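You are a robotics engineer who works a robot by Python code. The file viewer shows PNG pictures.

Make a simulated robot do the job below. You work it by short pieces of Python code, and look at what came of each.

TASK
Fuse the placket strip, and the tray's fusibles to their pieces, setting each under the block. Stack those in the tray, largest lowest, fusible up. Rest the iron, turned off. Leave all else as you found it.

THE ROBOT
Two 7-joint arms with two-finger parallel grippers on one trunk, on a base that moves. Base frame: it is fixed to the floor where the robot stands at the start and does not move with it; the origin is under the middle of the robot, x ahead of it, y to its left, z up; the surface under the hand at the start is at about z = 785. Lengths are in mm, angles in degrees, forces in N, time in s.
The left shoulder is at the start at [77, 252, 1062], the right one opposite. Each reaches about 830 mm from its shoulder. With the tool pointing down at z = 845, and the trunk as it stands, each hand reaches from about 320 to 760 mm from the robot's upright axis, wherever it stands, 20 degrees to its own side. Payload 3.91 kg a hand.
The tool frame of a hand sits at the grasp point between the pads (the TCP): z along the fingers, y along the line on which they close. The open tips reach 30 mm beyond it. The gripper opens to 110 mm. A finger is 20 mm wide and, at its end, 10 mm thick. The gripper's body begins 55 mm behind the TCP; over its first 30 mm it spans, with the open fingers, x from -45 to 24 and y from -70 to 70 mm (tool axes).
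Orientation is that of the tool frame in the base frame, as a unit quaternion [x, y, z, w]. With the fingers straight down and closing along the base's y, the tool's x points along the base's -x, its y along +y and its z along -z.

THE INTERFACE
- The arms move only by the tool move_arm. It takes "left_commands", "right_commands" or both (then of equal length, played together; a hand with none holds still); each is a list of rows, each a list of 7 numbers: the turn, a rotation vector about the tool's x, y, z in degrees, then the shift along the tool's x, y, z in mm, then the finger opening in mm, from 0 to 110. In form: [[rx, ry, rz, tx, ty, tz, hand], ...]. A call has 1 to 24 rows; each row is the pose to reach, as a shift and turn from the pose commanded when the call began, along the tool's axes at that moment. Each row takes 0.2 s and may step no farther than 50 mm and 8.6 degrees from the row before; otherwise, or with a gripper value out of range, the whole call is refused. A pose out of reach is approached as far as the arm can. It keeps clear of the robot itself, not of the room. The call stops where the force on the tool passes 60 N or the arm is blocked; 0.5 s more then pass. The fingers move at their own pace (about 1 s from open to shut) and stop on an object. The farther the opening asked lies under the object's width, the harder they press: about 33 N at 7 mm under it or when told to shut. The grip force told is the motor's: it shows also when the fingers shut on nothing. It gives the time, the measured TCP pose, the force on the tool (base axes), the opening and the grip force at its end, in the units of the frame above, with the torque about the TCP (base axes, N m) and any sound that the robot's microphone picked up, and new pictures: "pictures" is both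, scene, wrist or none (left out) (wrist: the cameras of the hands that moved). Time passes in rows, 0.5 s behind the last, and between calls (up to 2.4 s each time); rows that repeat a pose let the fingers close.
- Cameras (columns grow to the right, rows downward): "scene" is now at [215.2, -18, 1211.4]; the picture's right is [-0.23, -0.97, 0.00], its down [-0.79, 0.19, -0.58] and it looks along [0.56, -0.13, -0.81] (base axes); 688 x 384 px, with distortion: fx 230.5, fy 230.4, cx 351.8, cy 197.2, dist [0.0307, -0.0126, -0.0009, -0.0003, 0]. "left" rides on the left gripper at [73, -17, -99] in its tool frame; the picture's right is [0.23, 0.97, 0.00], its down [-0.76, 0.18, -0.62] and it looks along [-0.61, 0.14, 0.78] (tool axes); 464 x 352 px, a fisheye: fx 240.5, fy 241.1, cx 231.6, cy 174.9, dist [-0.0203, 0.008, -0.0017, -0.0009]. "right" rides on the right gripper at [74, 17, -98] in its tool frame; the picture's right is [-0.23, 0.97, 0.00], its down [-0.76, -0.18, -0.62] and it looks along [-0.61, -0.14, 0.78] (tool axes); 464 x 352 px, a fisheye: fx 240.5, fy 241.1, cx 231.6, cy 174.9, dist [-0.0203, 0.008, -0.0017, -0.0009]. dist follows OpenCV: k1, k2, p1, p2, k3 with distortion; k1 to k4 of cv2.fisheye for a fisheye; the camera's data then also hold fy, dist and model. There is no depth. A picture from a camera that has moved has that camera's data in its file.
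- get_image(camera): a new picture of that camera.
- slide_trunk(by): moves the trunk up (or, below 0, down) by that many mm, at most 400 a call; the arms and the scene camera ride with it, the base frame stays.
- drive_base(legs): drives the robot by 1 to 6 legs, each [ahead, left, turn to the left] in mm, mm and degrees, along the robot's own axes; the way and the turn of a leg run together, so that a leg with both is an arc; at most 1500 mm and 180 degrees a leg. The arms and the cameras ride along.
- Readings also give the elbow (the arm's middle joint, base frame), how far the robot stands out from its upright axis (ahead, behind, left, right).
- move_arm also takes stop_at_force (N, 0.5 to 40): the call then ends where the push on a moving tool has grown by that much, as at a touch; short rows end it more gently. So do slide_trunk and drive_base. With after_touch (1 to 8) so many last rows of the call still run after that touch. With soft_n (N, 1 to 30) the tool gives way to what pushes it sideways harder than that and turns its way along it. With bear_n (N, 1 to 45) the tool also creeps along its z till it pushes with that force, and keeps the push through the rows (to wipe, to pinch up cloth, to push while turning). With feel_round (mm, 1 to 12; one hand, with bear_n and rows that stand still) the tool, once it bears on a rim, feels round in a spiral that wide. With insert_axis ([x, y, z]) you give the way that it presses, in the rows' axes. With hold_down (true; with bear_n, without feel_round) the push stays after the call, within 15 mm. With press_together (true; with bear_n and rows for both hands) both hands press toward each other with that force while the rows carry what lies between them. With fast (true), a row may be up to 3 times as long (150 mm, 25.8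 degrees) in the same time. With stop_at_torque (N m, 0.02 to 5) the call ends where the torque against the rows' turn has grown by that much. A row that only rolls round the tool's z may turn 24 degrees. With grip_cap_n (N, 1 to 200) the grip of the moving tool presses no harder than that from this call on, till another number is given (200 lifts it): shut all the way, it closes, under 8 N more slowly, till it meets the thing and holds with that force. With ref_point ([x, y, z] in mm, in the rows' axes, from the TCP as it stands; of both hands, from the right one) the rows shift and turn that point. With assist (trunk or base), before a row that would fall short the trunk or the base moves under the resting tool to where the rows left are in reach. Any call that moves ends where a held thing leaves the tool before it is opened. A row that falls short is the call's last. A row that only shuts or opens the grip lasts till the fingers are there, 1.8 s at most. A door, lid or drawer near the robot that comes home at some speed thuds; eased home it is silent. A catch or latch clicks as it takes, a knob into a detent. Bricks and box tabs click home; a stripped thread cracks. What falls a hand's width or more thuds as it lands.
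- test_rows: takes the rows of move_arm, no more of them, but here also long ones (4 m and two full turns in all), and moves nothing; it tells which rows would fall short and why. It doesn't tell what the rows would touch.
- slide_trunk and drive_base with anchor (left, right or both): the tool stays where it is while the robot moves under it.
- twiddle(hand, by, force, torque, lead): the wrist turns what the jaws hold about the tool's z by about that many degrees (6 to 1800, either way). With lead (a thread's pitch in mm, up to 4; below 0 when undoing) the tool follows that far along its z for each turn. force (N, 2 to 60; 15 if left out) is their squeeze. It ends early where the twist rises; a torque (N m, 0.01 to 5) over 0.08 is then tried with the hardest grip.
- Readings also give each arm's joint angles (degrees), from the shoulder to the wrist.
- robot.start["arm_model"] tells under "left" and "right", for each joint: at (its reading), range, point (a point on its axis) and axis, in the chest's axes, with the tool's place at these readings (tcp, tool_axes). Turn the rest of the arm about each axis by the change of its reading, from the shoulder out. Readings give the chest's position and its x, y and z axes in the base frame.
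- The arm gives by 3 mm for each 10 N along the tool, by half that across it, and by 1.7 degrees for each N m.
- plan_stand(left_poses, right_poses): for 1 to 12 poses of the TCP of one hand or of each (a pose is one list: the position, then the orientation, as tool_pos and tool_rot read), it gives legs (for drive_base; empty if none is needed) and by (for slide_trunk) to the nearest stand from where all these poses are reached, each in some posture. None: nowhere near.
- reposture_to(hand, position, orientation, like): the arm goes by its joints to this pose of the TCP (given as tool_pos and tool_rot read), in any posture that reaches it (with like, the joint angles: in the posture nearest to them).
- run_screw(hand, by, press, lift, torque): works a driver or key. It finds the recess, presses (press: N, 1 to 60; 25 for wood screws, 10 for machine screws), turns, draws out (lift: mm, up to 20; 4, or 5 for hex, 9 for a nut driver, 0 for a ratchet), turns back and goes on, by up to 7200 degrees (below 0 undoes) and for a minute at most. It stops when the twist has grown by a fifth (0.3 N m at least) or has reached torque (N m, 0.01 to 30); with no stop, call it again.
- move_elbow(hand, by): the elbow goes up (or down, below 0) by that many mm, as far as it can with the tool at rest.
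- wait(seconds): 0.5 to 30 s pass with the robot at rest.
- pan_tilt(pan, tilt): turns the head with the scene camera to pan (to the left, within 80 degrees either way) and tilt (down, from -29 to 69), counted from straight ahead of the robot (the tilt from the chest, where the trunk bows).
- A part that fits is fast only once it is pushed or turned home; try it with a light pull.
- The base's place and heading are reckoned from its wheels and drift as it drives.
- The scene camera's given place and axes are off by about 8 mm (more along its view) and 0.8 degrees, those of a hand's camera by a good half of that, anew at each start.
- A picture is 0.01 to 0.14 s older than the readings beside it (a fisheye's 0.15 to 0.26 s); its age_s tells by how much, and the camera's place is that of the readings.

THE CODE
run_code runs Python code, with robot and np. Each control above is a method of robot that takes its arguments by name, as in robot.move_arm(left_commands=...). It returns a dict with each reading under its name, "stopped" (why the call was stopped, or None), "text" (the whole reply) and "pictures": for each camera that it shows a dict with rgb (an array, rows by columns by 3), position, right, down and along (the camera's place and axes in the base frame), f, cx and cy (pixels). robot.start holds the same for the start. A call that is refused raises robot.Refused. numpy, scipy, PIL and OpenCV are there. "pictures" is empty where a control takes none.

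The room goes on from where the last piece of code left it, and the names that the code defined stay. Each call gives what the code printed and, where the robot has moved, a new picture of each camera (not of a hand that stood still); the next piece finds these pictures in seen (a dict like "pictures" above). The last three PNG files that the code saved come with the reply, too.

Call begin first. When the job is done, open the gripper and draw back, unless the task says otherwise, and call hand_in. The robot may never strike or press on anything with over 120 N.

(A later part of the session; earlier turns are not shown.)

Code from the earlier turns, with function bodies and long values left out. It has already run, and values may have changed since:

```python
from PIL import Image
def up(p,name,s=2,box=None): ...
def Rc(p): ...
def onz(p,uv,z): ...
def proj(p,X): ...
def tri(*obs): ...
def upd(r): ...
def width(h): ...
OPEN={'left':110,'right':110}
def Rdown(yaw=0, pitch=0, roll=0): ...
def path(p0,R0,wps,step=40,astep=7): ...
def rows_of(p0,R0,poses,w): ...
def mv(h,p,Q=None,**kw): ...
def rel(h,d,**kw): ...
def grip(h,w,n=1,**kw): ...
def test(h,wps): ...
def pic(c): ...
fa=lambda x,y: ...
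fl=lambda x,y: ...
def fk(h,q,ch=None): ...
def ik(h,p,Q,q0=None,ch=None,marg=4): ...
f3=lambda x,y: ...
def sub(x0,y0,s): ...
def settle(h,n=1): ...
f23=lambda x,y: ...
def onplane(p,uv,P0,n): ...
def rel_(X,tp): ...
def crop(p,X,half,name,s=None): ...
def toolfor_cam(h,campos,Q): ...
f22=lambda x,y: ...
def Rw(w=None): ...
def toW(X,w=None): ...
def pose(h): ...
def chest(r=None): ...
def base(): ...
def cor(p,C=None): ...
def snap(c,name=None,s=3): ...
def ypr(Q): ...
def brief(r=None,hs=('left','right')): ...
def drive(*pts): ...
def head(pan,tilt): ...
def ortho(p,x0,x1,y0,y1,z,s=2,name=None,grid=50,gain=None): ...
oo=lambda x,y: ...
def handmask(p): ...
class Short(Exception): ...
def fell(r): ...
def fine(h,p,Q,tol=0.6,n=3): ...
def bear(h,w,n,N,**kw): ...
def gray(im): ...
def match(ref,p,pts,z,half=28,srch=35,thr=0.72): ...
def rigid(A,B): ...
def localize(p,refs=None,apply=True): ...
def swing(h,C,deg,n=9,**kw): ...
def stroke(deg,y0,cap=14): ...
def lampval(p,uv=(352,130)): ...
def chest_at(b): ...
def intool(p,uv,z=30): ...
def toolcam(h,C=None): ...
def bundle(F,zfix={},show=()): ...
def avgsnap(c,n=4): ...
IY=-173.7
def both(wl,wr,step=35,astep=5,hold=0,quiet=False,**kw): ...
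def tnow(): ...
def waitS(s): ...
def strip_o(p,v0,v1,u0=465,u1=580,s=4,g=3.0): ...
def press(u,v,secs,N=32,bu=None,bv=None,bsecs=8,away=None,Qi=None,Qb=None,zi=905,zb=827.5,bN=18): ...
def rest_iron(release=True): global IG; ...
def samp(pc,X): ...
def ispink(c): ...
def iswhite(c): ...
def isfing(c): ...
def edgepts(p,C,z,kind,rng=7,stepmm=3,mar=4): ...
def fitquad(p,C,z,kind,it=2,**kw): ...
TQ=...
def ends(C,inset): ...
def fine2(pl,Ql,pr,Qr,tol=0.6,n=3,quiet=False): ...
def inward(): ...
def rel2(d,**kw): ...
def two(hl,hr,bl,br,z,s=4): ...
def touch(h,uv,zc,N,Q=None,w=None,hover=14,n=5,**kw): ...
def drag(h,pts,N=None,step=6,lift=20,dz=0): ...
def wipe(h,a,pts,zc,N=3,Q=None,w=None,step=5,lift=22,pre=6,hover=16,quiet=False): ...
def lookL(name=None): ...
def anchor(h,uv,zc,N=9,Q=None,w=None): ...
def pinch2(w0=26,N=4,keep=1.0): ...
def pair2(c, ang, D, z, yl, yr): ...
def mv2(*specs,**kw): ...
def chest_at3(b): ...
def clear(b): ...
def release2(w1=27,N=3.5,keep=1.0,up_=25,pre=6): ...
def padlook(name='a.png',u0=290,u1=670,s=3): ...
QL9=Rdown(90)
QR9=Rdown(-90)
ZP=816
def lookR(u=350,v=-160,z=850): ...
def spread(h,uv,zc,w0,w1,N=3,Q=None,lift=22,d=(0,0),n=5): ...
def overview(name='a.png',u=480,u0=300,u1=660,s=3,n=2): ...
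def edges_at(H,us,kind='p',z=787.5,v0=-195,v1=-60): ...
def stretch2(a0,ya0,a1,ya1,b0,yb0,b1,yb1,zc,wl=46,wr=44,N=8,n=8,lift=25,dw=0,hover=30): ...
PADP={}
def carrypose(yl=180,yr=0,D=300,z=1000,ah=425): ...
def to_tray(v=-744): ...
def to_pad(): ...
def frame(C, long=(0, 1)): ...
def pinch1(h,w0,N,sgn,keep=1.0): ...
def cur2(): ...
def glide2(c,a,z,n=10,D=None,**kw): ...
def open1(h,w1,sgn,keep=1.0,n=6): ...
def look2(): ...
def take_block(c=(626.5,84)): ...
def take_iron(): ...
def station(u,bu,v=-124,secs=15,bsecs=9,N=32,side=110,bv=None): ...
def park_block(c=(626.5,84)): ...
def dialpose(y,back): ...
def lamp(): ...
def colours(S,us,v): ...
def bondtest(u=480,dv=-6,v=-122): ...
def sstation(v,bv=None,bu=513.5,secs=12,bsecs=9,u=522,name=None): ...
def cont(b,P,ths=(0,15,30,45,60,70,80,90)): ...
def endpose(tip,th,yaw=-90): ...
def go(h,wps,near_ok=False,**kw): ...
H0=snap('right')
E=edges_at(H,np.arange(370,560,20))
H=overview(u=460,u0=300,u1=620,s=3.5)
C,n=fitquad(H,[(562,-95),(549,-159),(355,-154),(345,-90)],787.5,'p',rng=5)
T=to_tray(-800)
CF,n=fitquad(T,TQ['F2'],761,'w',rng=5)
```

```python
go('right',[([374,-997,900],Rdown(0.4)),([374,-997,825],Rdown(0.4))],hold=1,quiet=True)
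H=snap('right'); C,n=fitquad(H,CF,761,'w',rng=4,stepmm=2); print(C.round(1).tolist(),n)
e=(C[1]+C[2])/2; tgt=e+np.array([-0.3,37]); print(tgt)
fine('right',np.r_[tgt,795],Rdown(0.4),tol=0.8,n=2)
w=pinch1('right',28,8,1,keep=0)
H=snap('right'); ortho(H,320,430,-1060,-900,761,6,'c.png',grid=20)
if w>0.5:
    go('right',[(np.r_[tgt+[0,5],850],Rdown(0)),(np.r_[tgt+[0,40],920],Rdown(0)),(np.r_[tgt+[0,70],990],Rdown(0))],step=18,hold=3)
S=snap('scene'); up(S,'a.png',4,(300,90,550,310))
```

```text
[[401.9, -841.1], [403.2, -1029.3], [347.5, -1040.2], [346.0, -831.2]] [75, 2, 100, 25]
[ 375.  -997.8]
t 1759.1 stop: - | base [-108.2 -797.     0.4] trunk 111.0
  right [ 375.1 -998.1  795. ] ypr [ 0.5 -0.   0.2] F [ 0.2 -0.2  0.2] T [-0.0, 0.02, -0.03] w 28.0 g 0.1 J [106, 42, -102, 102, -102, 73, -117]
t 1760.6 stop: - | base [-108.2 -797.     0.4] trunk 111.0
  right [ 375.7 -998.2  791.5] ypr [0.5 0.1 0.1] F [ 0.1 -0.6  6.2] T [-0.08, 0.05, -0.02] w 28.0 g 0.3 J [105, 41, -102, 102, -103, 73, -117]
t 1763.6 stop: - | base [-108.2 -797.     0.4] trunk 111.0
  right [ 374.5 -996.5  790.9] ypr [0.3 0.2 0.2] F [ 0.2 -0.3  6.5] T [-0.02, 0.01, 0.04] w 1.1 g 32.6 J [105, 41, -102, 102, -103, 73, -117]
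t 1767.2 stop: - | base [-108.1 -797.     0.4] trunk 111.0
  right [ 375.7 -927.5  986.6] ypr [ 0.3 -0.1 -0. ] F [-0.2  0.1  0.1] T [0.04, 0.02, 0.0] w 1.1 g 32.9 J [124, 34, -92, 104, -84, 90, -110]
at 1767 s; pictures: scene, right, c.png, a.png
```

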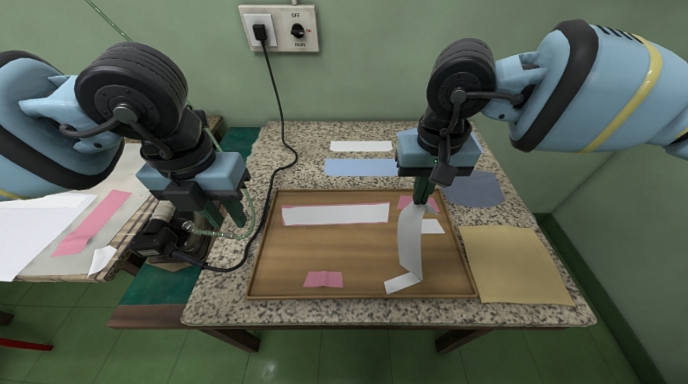

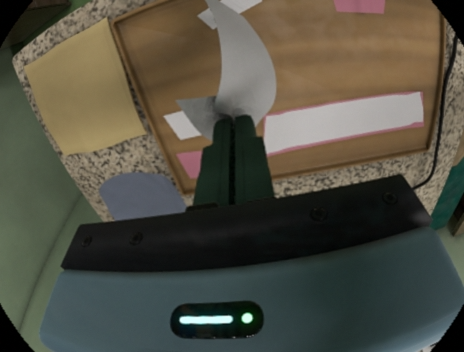

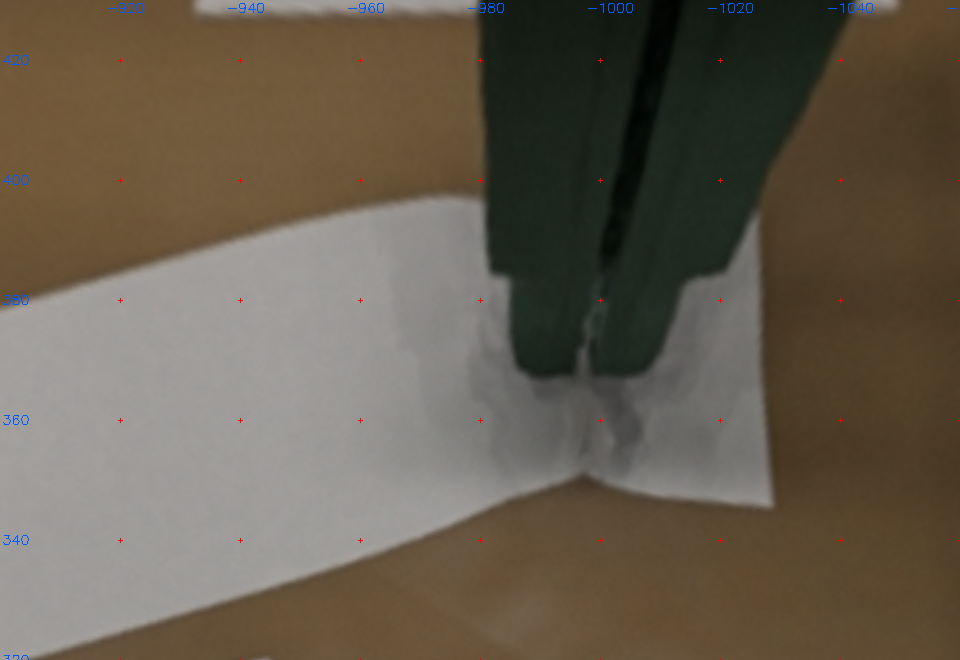

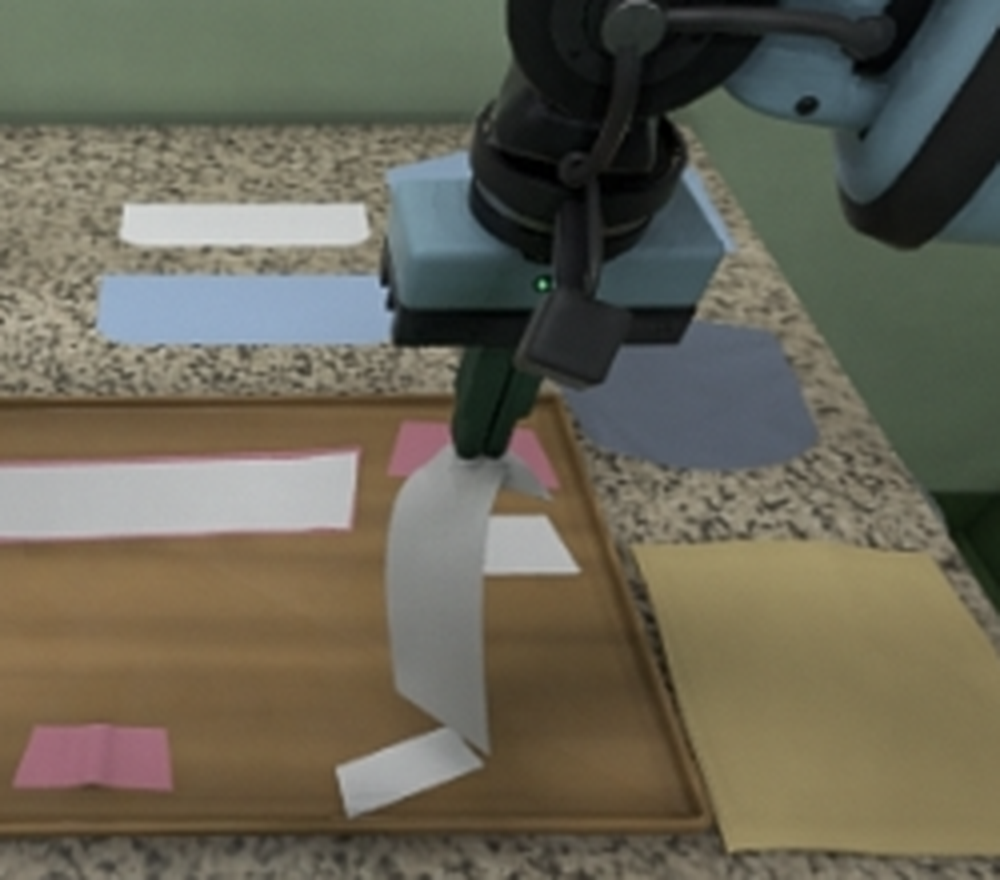

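```python
mv('right',[285,-930,1100],Rdown(0),step=20,quiet=True)
T=to_pad()
mv('left',[520,150,1000],Rdown(150),quiet=True)
QF=Rdown(-108)
go('right',[([430,-170,1070],Rdown(-65)),([535,-126,1000],Rdown(-108,0,8))],step=20,astep=5,hold=3,quiet=True)
up(snap('left'),'b.png',2)
go('right',[([535,-126,968],Rdown(-108,0,8)),([490,-125,930],QF),([440,-124,880],QF),([402,-124,848],QF),([398,-123,838],QF)],step=12,hold=1,quiet=True)
go('right',[([405,-123,823],QF)],step=6,hold=2)
H0=snap('right'); ortho(H0,300,620,-200,-50,787.5,3.5,'a.png',grid=20);
```

```text
t 1780.3 stop: - | base [  8.5  -9.7 -19.5] trunk 112.0
  left [475.7  34.7 997.4] ypr [160.1   0.2   0.1] F [ 0.5 -0.3  0. ] T [0.0, -0.03, 0.03] w 27.7 g 0.0 J [112, 48, -75, 120, -87, 102, 73]
  right [ 330.4 -270.3 1098.9] ypr [-20.    0.1   0. ] F [ 0.  -0.3  0.8] T [0.01, -0.02, 0.03] w 1.1 g 32.8 J [134, 38, -82, 118, -68, 99, -96]
localize: 70/76, rms 1.1, turn -0.83, shift [ -7.6 -21.6] at [ 587.  -164.9]
[  3.1 -22.9 -20.3]
t 1792.8 stop: - | base [  3.3 -22.9 -20.3] trunk 112.0
  right [ 403.6 -124.4  824.1] ypr [-108.    -0.1   -0.1] F [-0.5 -0.1  0.2] T [0.01, 0.03, 0.05] w 1.1 g 33.1 J [116, 3, -111, 96, -93, 69, 1]
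at 1793 s; pictures: scene, right, left, b.png, a.png
```

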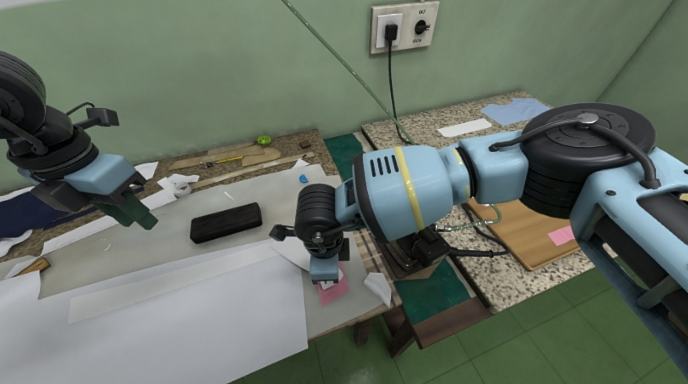

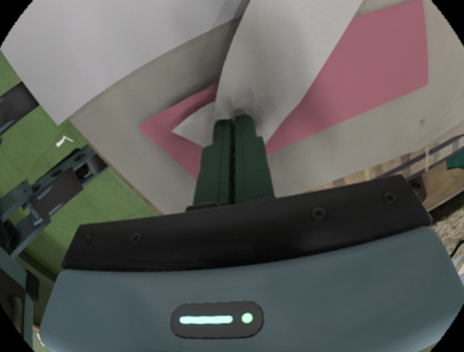

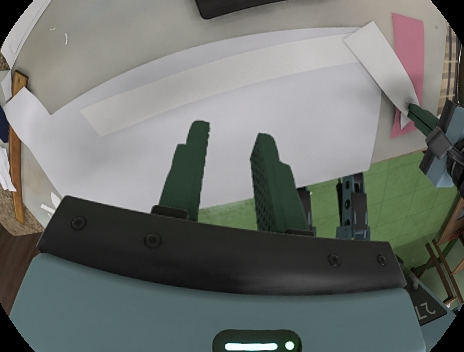

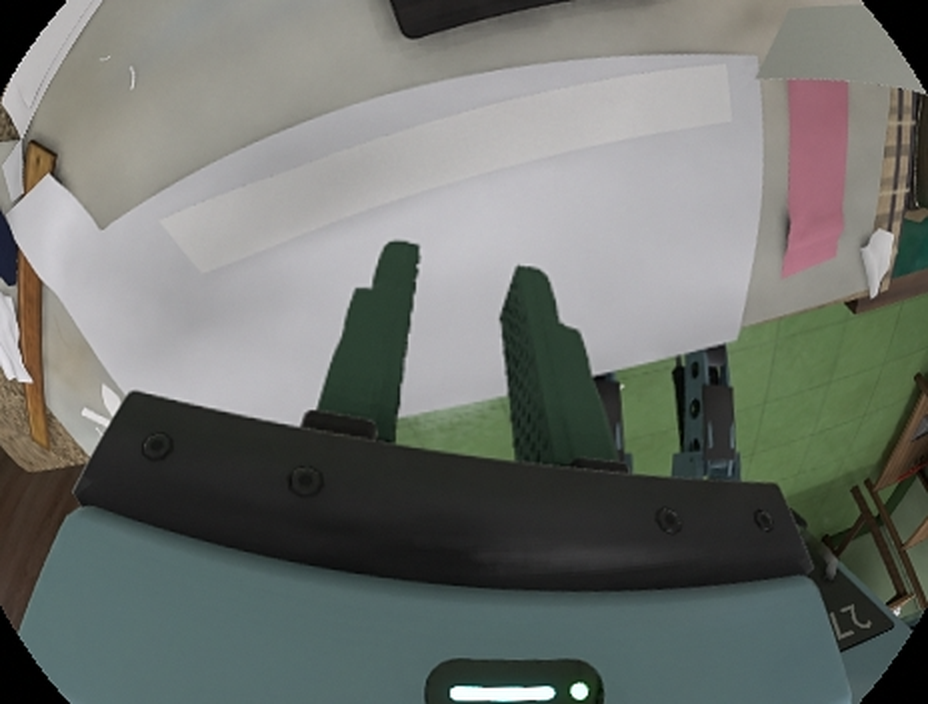

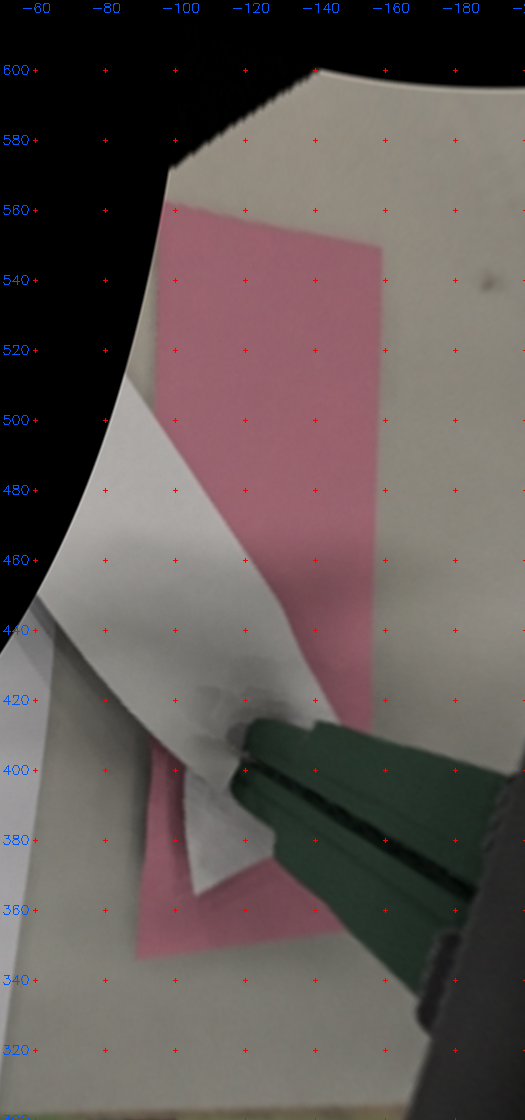

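```python
go('right',[([400,-123,845],Rdown(-120)),([398,-123,850],Rdown(-146))],step=8,astep=3,hold=1,quiet=True)
go('right',[([404,-122,824],Rdown(-146))],step=6,hold=2)
go('left',[([600,-20,930],Rdown(170))],hold=1,quiet=True)
H0=snap('right'); H1=snap('left'); Image.fromarray(np.hstack([ortho(X,300,620,-200,-30,787.5,3.2,grid=20) for X in (H0,H1)])).save('a.png')
```

```text
t 1797.5 stop: - | base [  3.3 -22.9 -20.3] trunk 112.0
  right [ 403.4 -121.4  823.5] ypr [-145.8    0.1    0.2] F [-0.  -0.2 -0.1] T [0.02, -0.01, -0.01] w 1.1 g 32.8 J [116, 2, -111, 96, -93, 69, 39]
at 1799 s; pictures: scene, right, left, a.png
```

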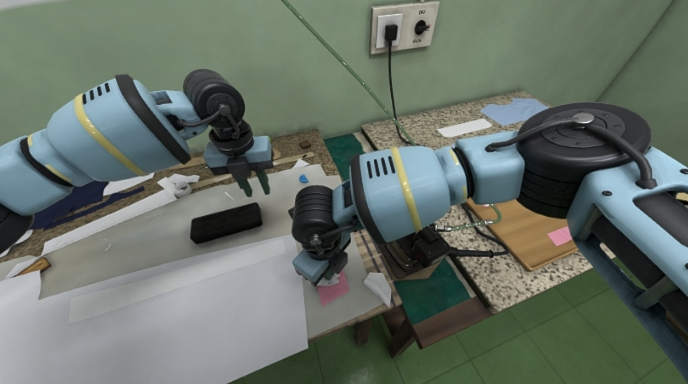

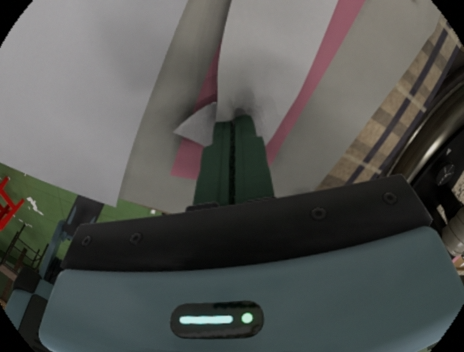

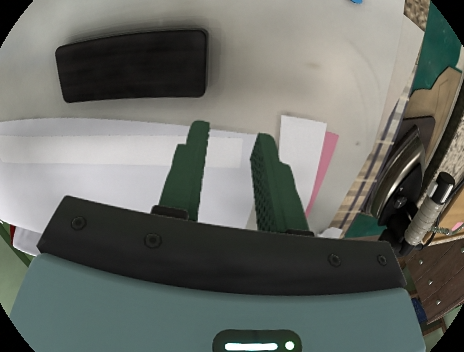

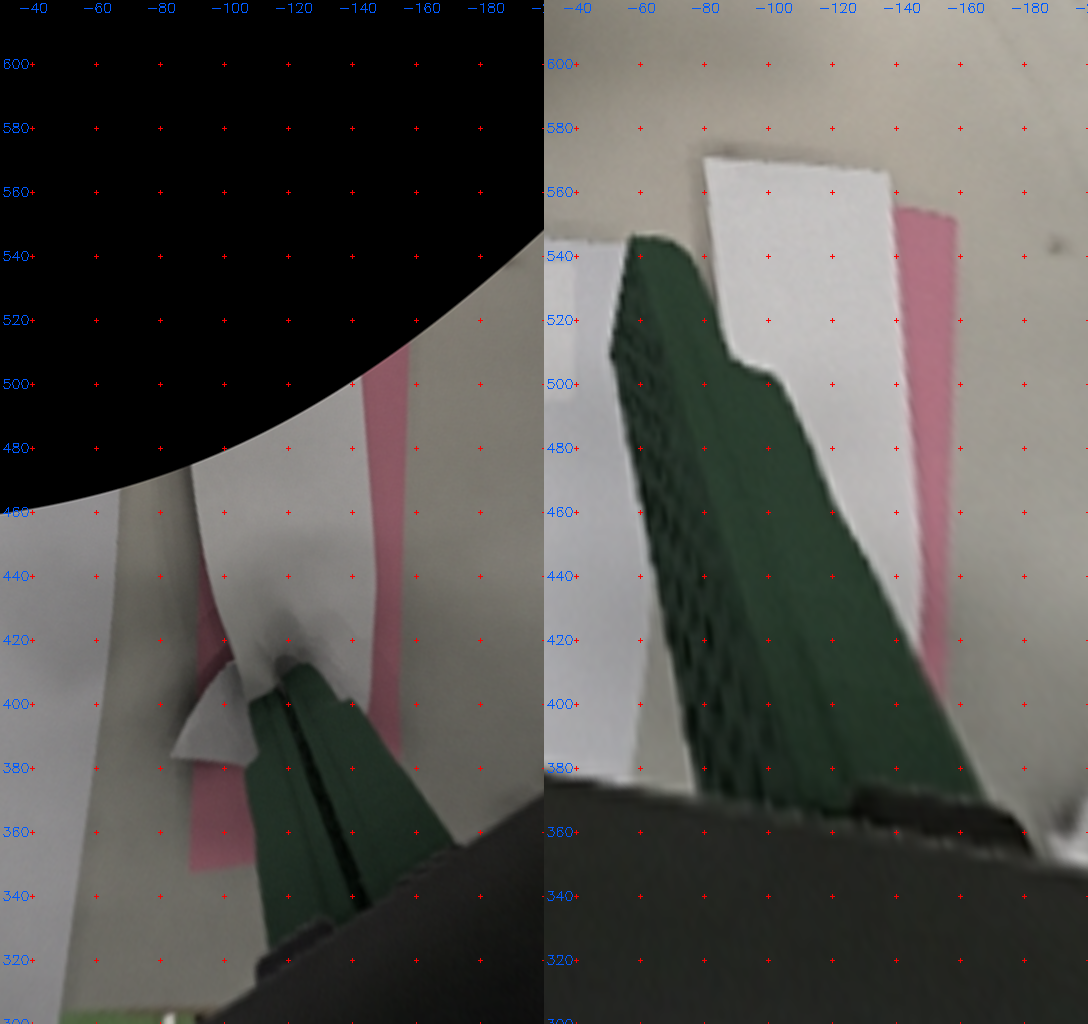

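```python
go('right',[([392,-123,826],Rdown(-153))],step=4,astep=2,hold=1,quiet=True)
OPEN['left']=0
go('left',[([570,-120,900],Rdown(180))],quiet=True)
go('left',[([552,-126,835],Rdown(180))],hold=1,quiet=True,near_ok=True); H1=snap('left')
ortho(H1,440,620,-200,-30,787.5,4,'b.png',grid=20);
```

```text
at 1803 s; pictures: scene, right, left, b.png
```

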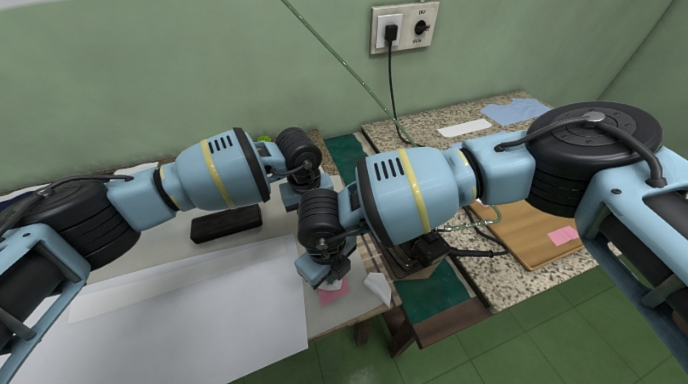

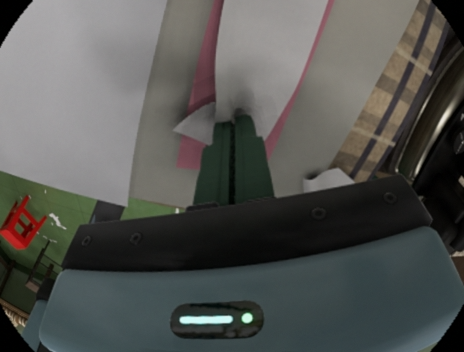

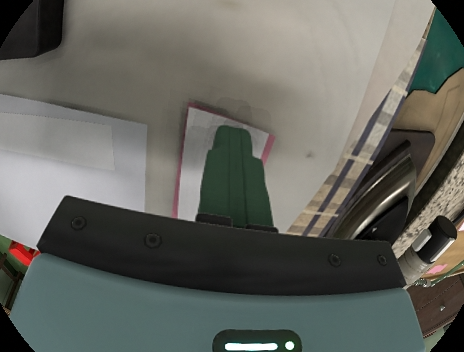

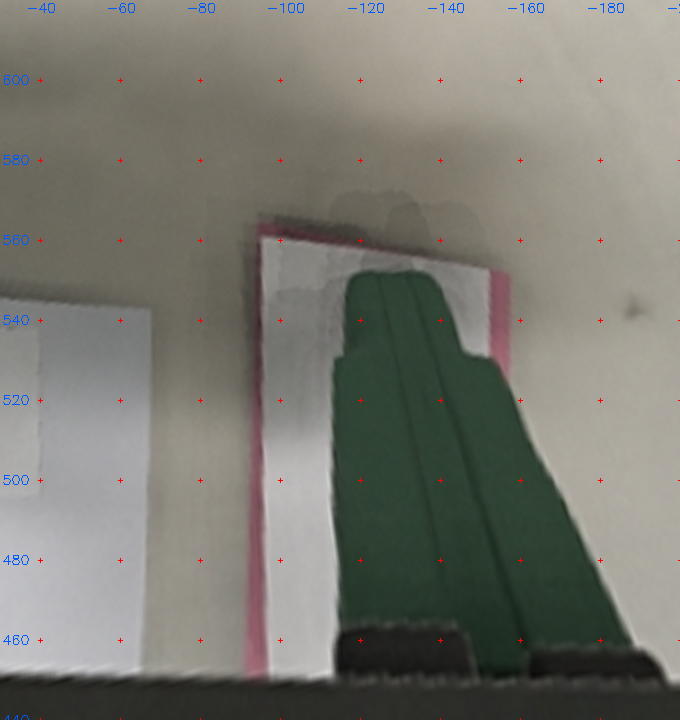

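```python
go('left',[([544,-127,821],Rdown(180))],hold=1,quiet=True,near_ok=True,stop_at_force=6)
bear('left',0,7,8)
go('right',[([391,-123,822],Rdown(-125))],step=4,astep=4,hold=1,near_ok=True)
open1('right',28,1,keep=0.7)
go('right',[(pose('right')[0]+[-5,0,30],None),([350,-150,880],QR9)],step=12,quiet=True,near_ok=True,hold=2)
H0=snap('right'); ortho(H0,300,560,-200,-50,787.5,4,'a.png',grid=20);
```

```text
t 1805.7 stop: - | base [  3.3 -22.9 -20.3] trunk 112.0
  left [ 543.2 -126.6  817.5] ypr [-179.8   -0.3   -0.1] F [-0.2  1.1  6. ] T [0.05, 0.05, -0.01] w 0.3 g 25.2 J [97, 21, -84, 82, -108, 86, 81]
t 1807.6 stop: - | base [  3.4 -22.9 -20.3] trunk 112.0
  right [ 390.9 -123.1  821.5] ypr [-125.2    0.2    0.1] F [ 1.7  0.4 -0.1] T [0.0, -0.01, -0.02] w 1.1 g 33.3 J [116, 3, -112, 98, -94, 69, 20]
t 1809.1 stop: - | base [  3.3 -22.9 -20.3] trunk 112.0
  right [ 384.  -114.3  822.7] ypr [-124.8    0.3    0. ] F [-0.6 -0.5  0.4] T [0.01, 0.03, 0.01] w 27.8 g 0.1 J [116, 3, -112, 99, -94, 68, 21]
at 1811 s; pictures: scene, right, left, a.png
```

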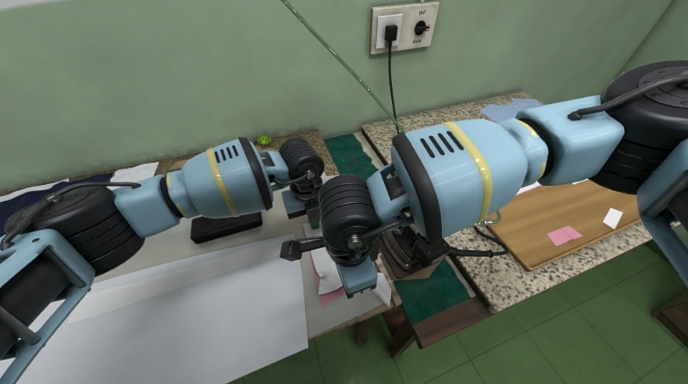

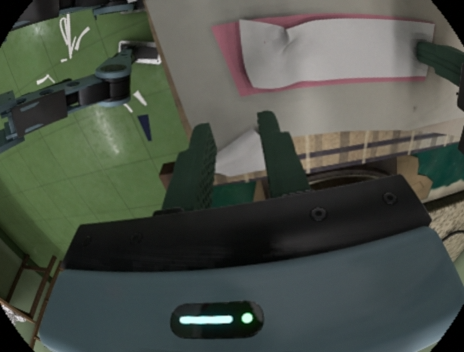

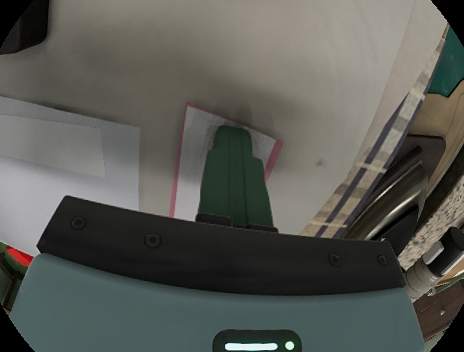

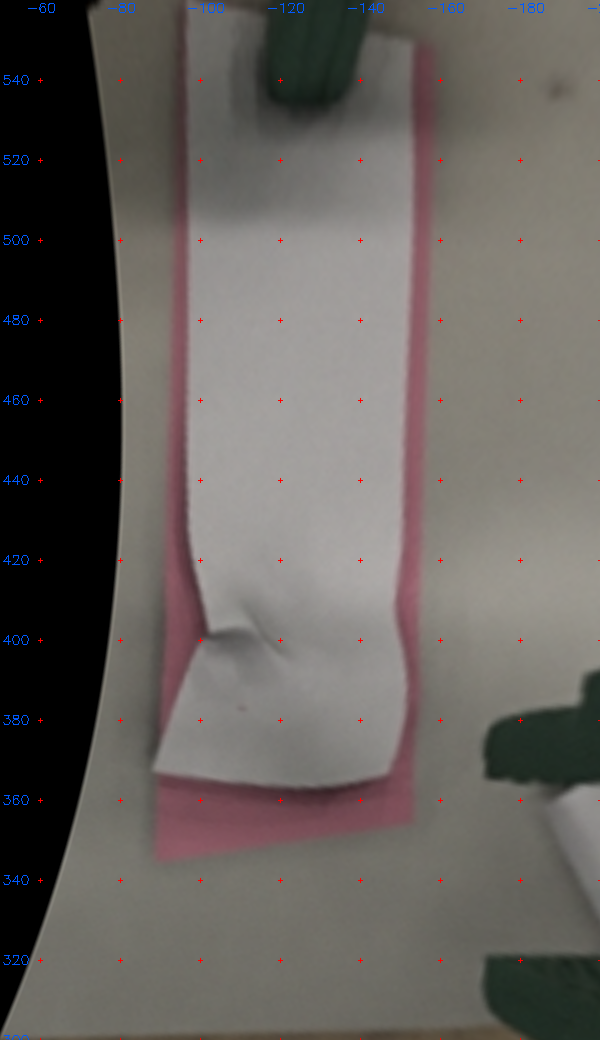

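```python
OPEN['right']=28
go('right',[([365,-135,870],Rdown(-45)),([378,-120,845],Rdown(-2))],quiet=True)
wipe('right',(378,-120),[(365,-122,Rdown(11))],ZP+.7,6,Rdown(-2),step=2.5,lift=25)
rel('left',[0,0,30],quiet=True); mv('left',[590,30,930],Rdown(150),quiet=True)
H=overview(u=460,u0=300,u1=620,s=3.5)
```

```text
t 1818.5 stop: - | base [  3.4 -22.9 -20.3] trunk 112.0
  right [ 368.  -120.   815.9] ypr [10.8  0.   0.1] F [ 2.5 -0.2  6.1] T [-0.0, -0.13, 0.01] w 27.8 g 0.4 J [116, 4, -114, 103, -96, 67, -112]
Traceback (most recent call last):
  File "code162", line 5, in <module>
    H=overview(u=460,u0=300,u1=620,s=3.5)
  File "code105", line 5, in overview
    go('right',wp+[([u,-145,925],QR9)],hold=2,quiet=True); H=avgsnap('right',n)
    ~~^^^^^^^^^^^^^^^^^^^^^^^^^^^^^^^^^^^^^^^^^^^^^^^^^^^
  File "code152", line 12, in go
    return _go0(h,wps,**kw)
  File "code41", line 9, in go
    assert (Qp.inv()*Qn).magnitude()<np.radians(125),'split the turn'; Qp=Qn
           ^^^^^^^^^^^^^^^^^^^^^^^^^^^^^^^^^^^^^^^^^
AssertionError: split the turn
at 1822 s; pictures: scene, right, left
```

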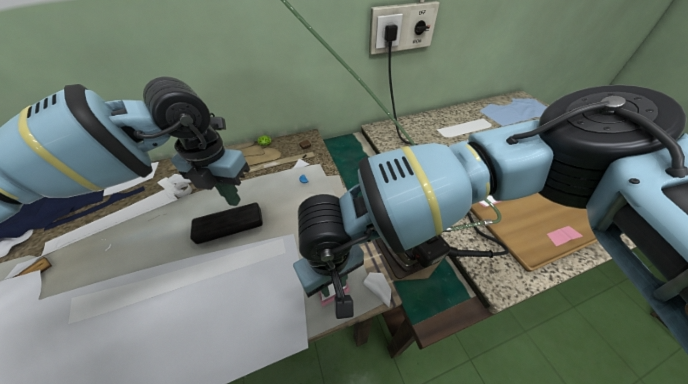

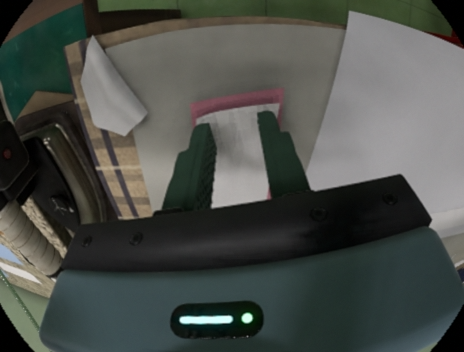

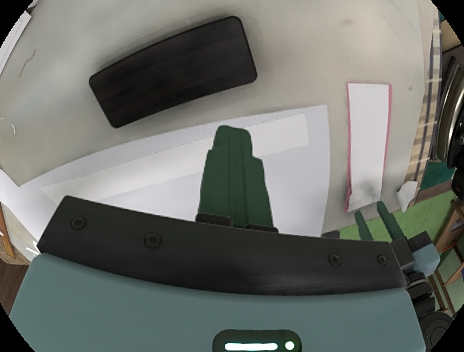

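```python
def overview(name='a.png',u=480,u0=300,u1=660,s=3,n=2):
    cy=ypr(pose('right')[1])[0]; dy=(cy+90+180)%360-180; wp=[]
    if abs(dy)>70: wp=[([u-30,-140,900],Rdown(-90+dy/2))]
    go('right',wp+[([u,-145,925],QR9)],hold=2,quiet=True); H=avgsnap('right',n)
    if name: ortho(H,u0,u1,-200,-50,787.5,s,name,grid=20)
    return H
H=overview(u=460,u0=320,u1=590,s=4.2)
```

```text
at 1826 s; pictures: scene, right, a.png
```

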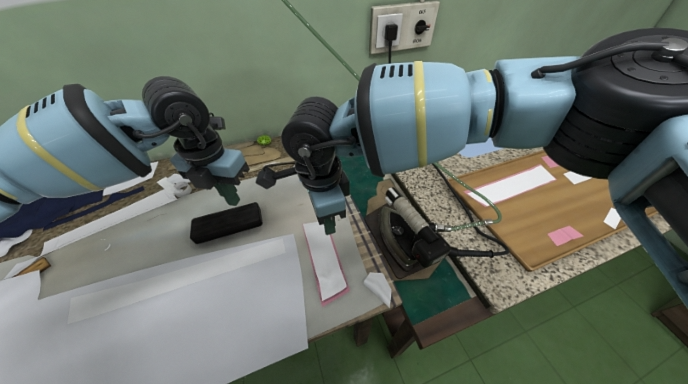

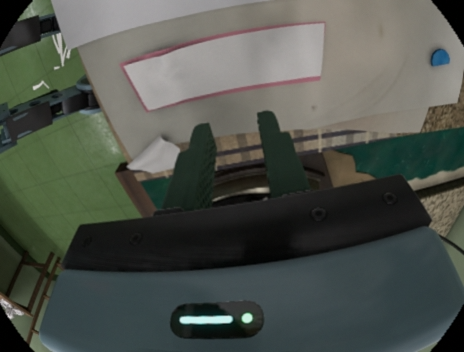

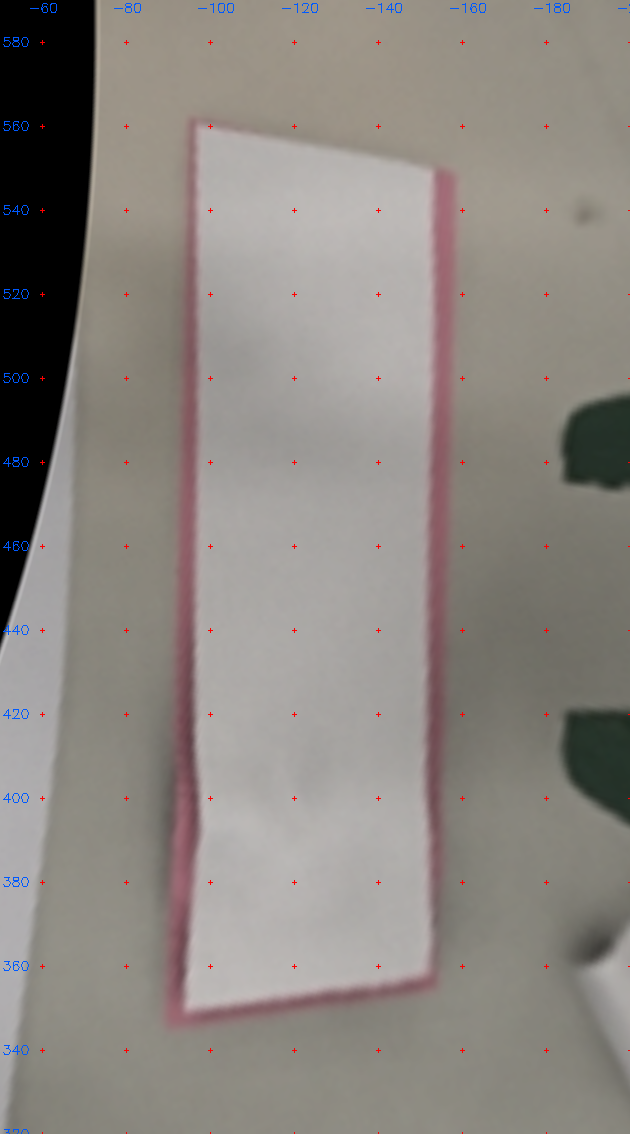

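```python
OPEN['right']=0
wipe('right',(515,-125),[(514,-126.5)],ZP+.7,2.5,QR9,step=1,lift=25)
H=overview('b.png',u=460,u0=320,u1=590,s=4.2)
OPEN['right']=54; go('right',[([430,-250,990],Rdown(-135)),([440,-347,960],Rdown(IY))],quiet=True)
OPEN['left']=88; go('left',[([626,84,880],QL9)],hold=2,quiet=True); HB=snap('left'); ortho(HB,560,700,-30,190,812,3,'a.png',grid=20);
```

```text
t 1830.3 stop: - | base [  3.3 -22.9 -20.3] trunk 112.0
  right [ 515.3 -126.8  815.5] ypr [-90.1  -0.    0.3] F [-0.6  1.1  2.6] T [0.02, -0.01, 0.01] w 0.0 g 25.8 J [113, -8, -111, 63, -84, 70, -40]
at 1838 s; pictures: scene, right, left, b.png, a.png
```

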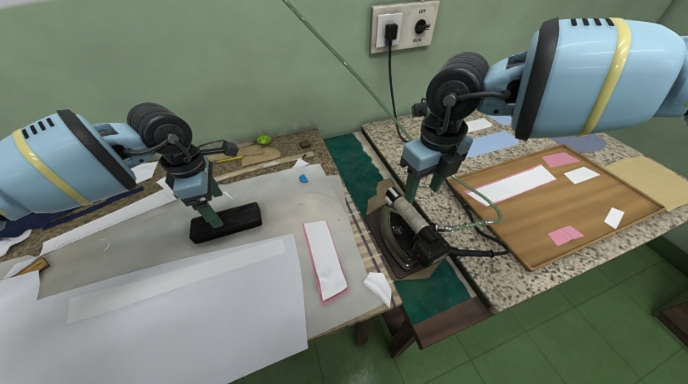

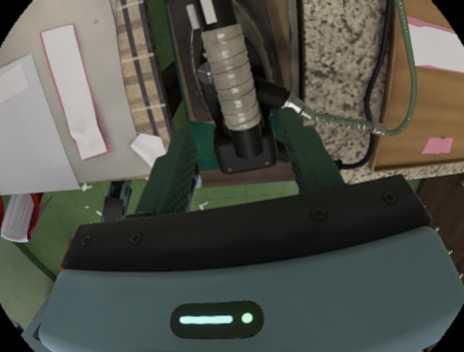

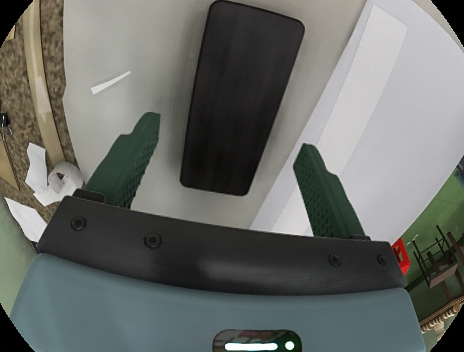

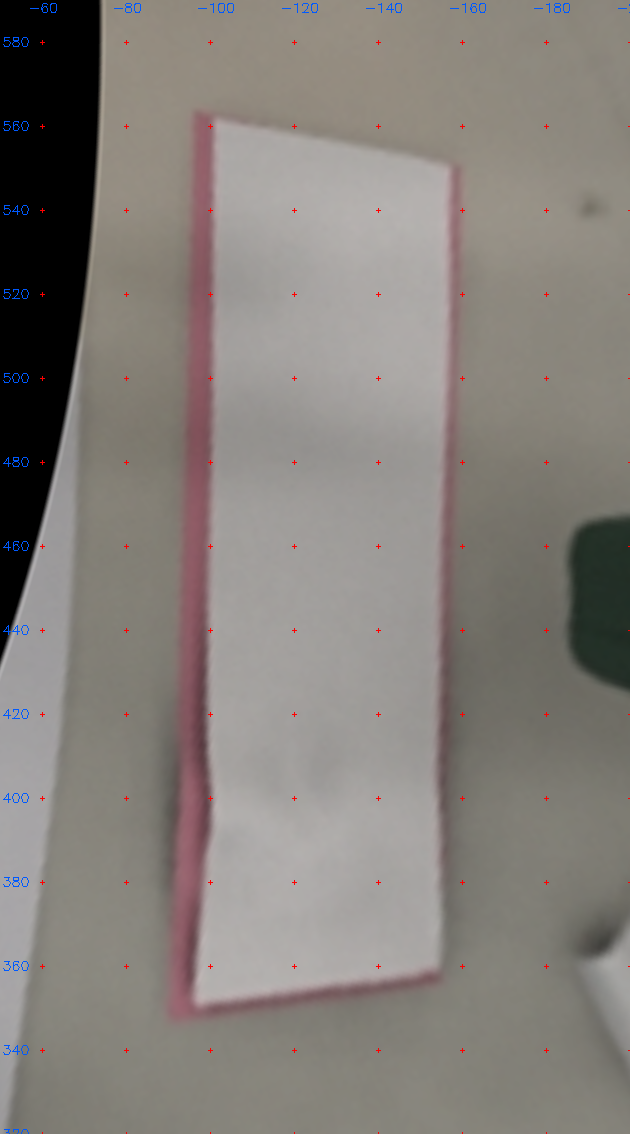

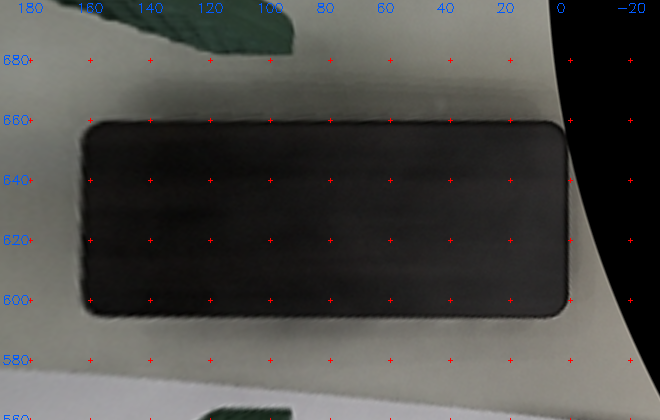

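```python
take_block((627,82)); take_iron()
station(408,424,v=-125,secs=12)
station(500,492,v=-127,secs=12)
rest_iron(); park_block()
OPEN['right']=0; go('right',[([420,-250,980],Rdown(-140))],quiet=True); H0=overview(None,u=460)
mv('left',[480,200,960],QL9,quiet=True)
wipe('right',(440,-125),[(352,-124)],ZP+.7,3,QR9,step=7,lift=30)
mv('right',[340,-150,880],QR9,hold=2,quiet=True); H=avgsnap('right',2)
Image.fromarray(np.hstack([ortho(H0,320,590,-200,-50,787.5,4,grid=20),ortho(H,230,500,-200,-50,787.5,4,grid=20)])).save('a.png')
```

```text
t 1841.8 stop: - | base [  3.3 -22.9 -20.3] trunk 112.0
  left [626.1  81.3 822.6] ypr [90.1  0.1  0.3] F [0.1 0.1 0. ] T [0.25, -0.08, 0.03] w 65.8 g 33.0 J [98, 49, -84, 88, -102, 82, -30]
t 1845.6 stop: - | base [  3.3 -22.9 -20.3] trunk 112.0
  left [400.6 110.2 878.8] ypr [179.9  -0.2   0.1] F [-0.3 -0.2 -2.9] T [-0.04, 0.03, 0.01] w 65.8 g 32.8 J [94, 68, -81, 142, -105, 89, 94]
t 1848.5 stop: - | base [  3.3 -22.9 -20.3] trunk 112.0
  right [ 438.9 -347.1  855.4] ypr [-174.    -0.1    0.1] F [ 0.4 -0.2 -0.1] T [0.0, -0.02, -0.01] w 54.3 g 0.0 J [123, 29, -117, 94, -85, 66, 36]
t 1849.7 stop: - | base [  3.3 -22.9 -20.3] trunk 112.0
  right [ 439.1 -346.8  855.3] ypr [-173.9   -0.1    0.1] F [-0.3  0.5  0.1] T [0.01, 0.0, 0.03] w 31.4 g 32.9 J [123, 28, -117, 94, -85, 66, 36]
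t 1851.6 stop: - | base [  3.3 -22.9 -20.3] trunk 112.0
  right [ 441.4 -350.9  975. ] ypr [-173.3   -0.1   -0.1] F [  0.8   0.5 -20.9] T [0.1, -0.07, 0.23] w 31.3 g 33.2 J [136, 31, -112, 96, -74, 77, 33]
t 1860.0 stop: - | base [  3.3 -22.9 -20.3] trunk 112.0
  right [ 409.9 -132.7  905. ] ypr [-180.    -0.1    0.2] F [ 2.2 -1.8  6.8] T [-0.31, 0.19, 0.35] w 31.3 g 32.9 J [131, 4, -113, 99, -78, 67, 70]
t 1874.7 stop: - | base [  3.3 -22.9 -20.3] trunk 112.0
  left [ 427.3 -124.9  824.5] ypr [-179.8    0.2    0. ] F [-0.7  5.1 13.1] T [0.04, 0.03, 0.01] w 65.8 g 32.6 J [94, 23, -85, 105, -111, 91, 102]
iron 12.0 s, change-over 3.1 s, block 9.0 s
t 1891.8 stop: - | base [  3.3 -22.9 -20.3] trunk 112.0
  right [ 499.8 -133.5  906. ] ypr [179.9  -0.    0.2] F [ 1.3 -1.   6.8] T [-0.04, 0.23, 0.22] w 31.3 g 33.4 J [127, -4, -112, 74, -74, 72, 53]
t 1906.9 stop: - | base [  3.4 -22.9 -20.3] trunk 112.0
  left [ 493.7 -126.1  823.4] ypr [179.6  -0.1  -0. ] F [ 2.1  4.4 13.6] T [-0.06, 0.2, -0.11] w 65.8 g 33.3 J [95, 23, -83, 93, -110, 90, 90]
iron 12.0 s, change-over 3.1 s, block 9.0 s
t 1918.5 stop: - | base [  3.3 -22.9 -20.3] trunk 112.0
  right [ 438.4 -347.4  869. ] ypr [-173.9   -0.2   -0.2] F [  0.2   0.9 -20.6] T [-0.08, -0.09, 0.28] w 31.3 g 33.1 J [125, 30, -116, 96, -84, 67, 36]
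t 1920.2 stop: stopped in row 1 (right hand): the force on the tool changed by as much as was asked; the commanded pose now l | base [  3.4 -22.9 -20.3] trunk 111.0
  right [ 439.  -346.9  857.6] ypr [-174.1    0.2    0.1] F [  1.9   0.4 -18.2] T [-0.03, 0.05, 0.17] w 31.3 g 33.3 J [124, 29, -116, 94, -85, 67, 36]
t 1921.3 stop: - | base [  3.3 -22.9 -20.3] trunk 111.0
  right [ 438.9 -347.   857.6] ypr [-174.1    0.3    0.1] F [  0.8   2.4 -12.3] T [-0.07, 0.01, 0.19] w 31.3 g 33.0 J [124, 29, -116, 94, -85, 67, 36]
t 1923.7 stop: - | base [  3.4 -22.9 -20.3] trunk 111.0
  right [ 438.5 -348.   855.1] ypr [-174.1    0.2   -0.2] F [ 0.1  0.2 -2. ] T [0.01, -0.03, 0.04] w 56.3 g 0.0 J [123, 29, -116, 94, -85, 67, 36]
t 1930.4 stop: stopped in row 1 (left hand): the force on the tool changed by as much as was asked; the commanded pose now li | base [  3.3 -22.9 -20.3] trunk 111.0
  left [627.2  82.9 821.5] ypr [89.8 -0.1 -0.2] F [-0.3 -0.2 -1.9] T [0.01, 0.06, -0.01] w 65.8 g 32.7 J [96, 49, -81, 88, -103, 82, -31]
t 1931.1 stop: - | base [  3.3 -22.9 -20.3] trunk 111.0
  left [627.3  82.9 822.2] ypr [89.8 -0.1 -0.2] F [-0.   0.2 -0.2] T [-0.01, -0.01, 0.0] w 87.5 g 0.1 J [96, 49, -81, 88, -104, 82, -31]
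t 1942.9 stop: - | base [  3.3 -22.9 -20.3] trunk 107.0
  right [ 352.8 -122.9  816.9] ypr [-89.8   0.1   0.2] F [ 2.6 -0.2  6.2] T [-0.0, -0.05, -0.01] w 0.0 g 25.6 J [114, 6, -112, 106, -99, 69, -8]
at 1945 s; pictures: scene, right, left, a.png
```

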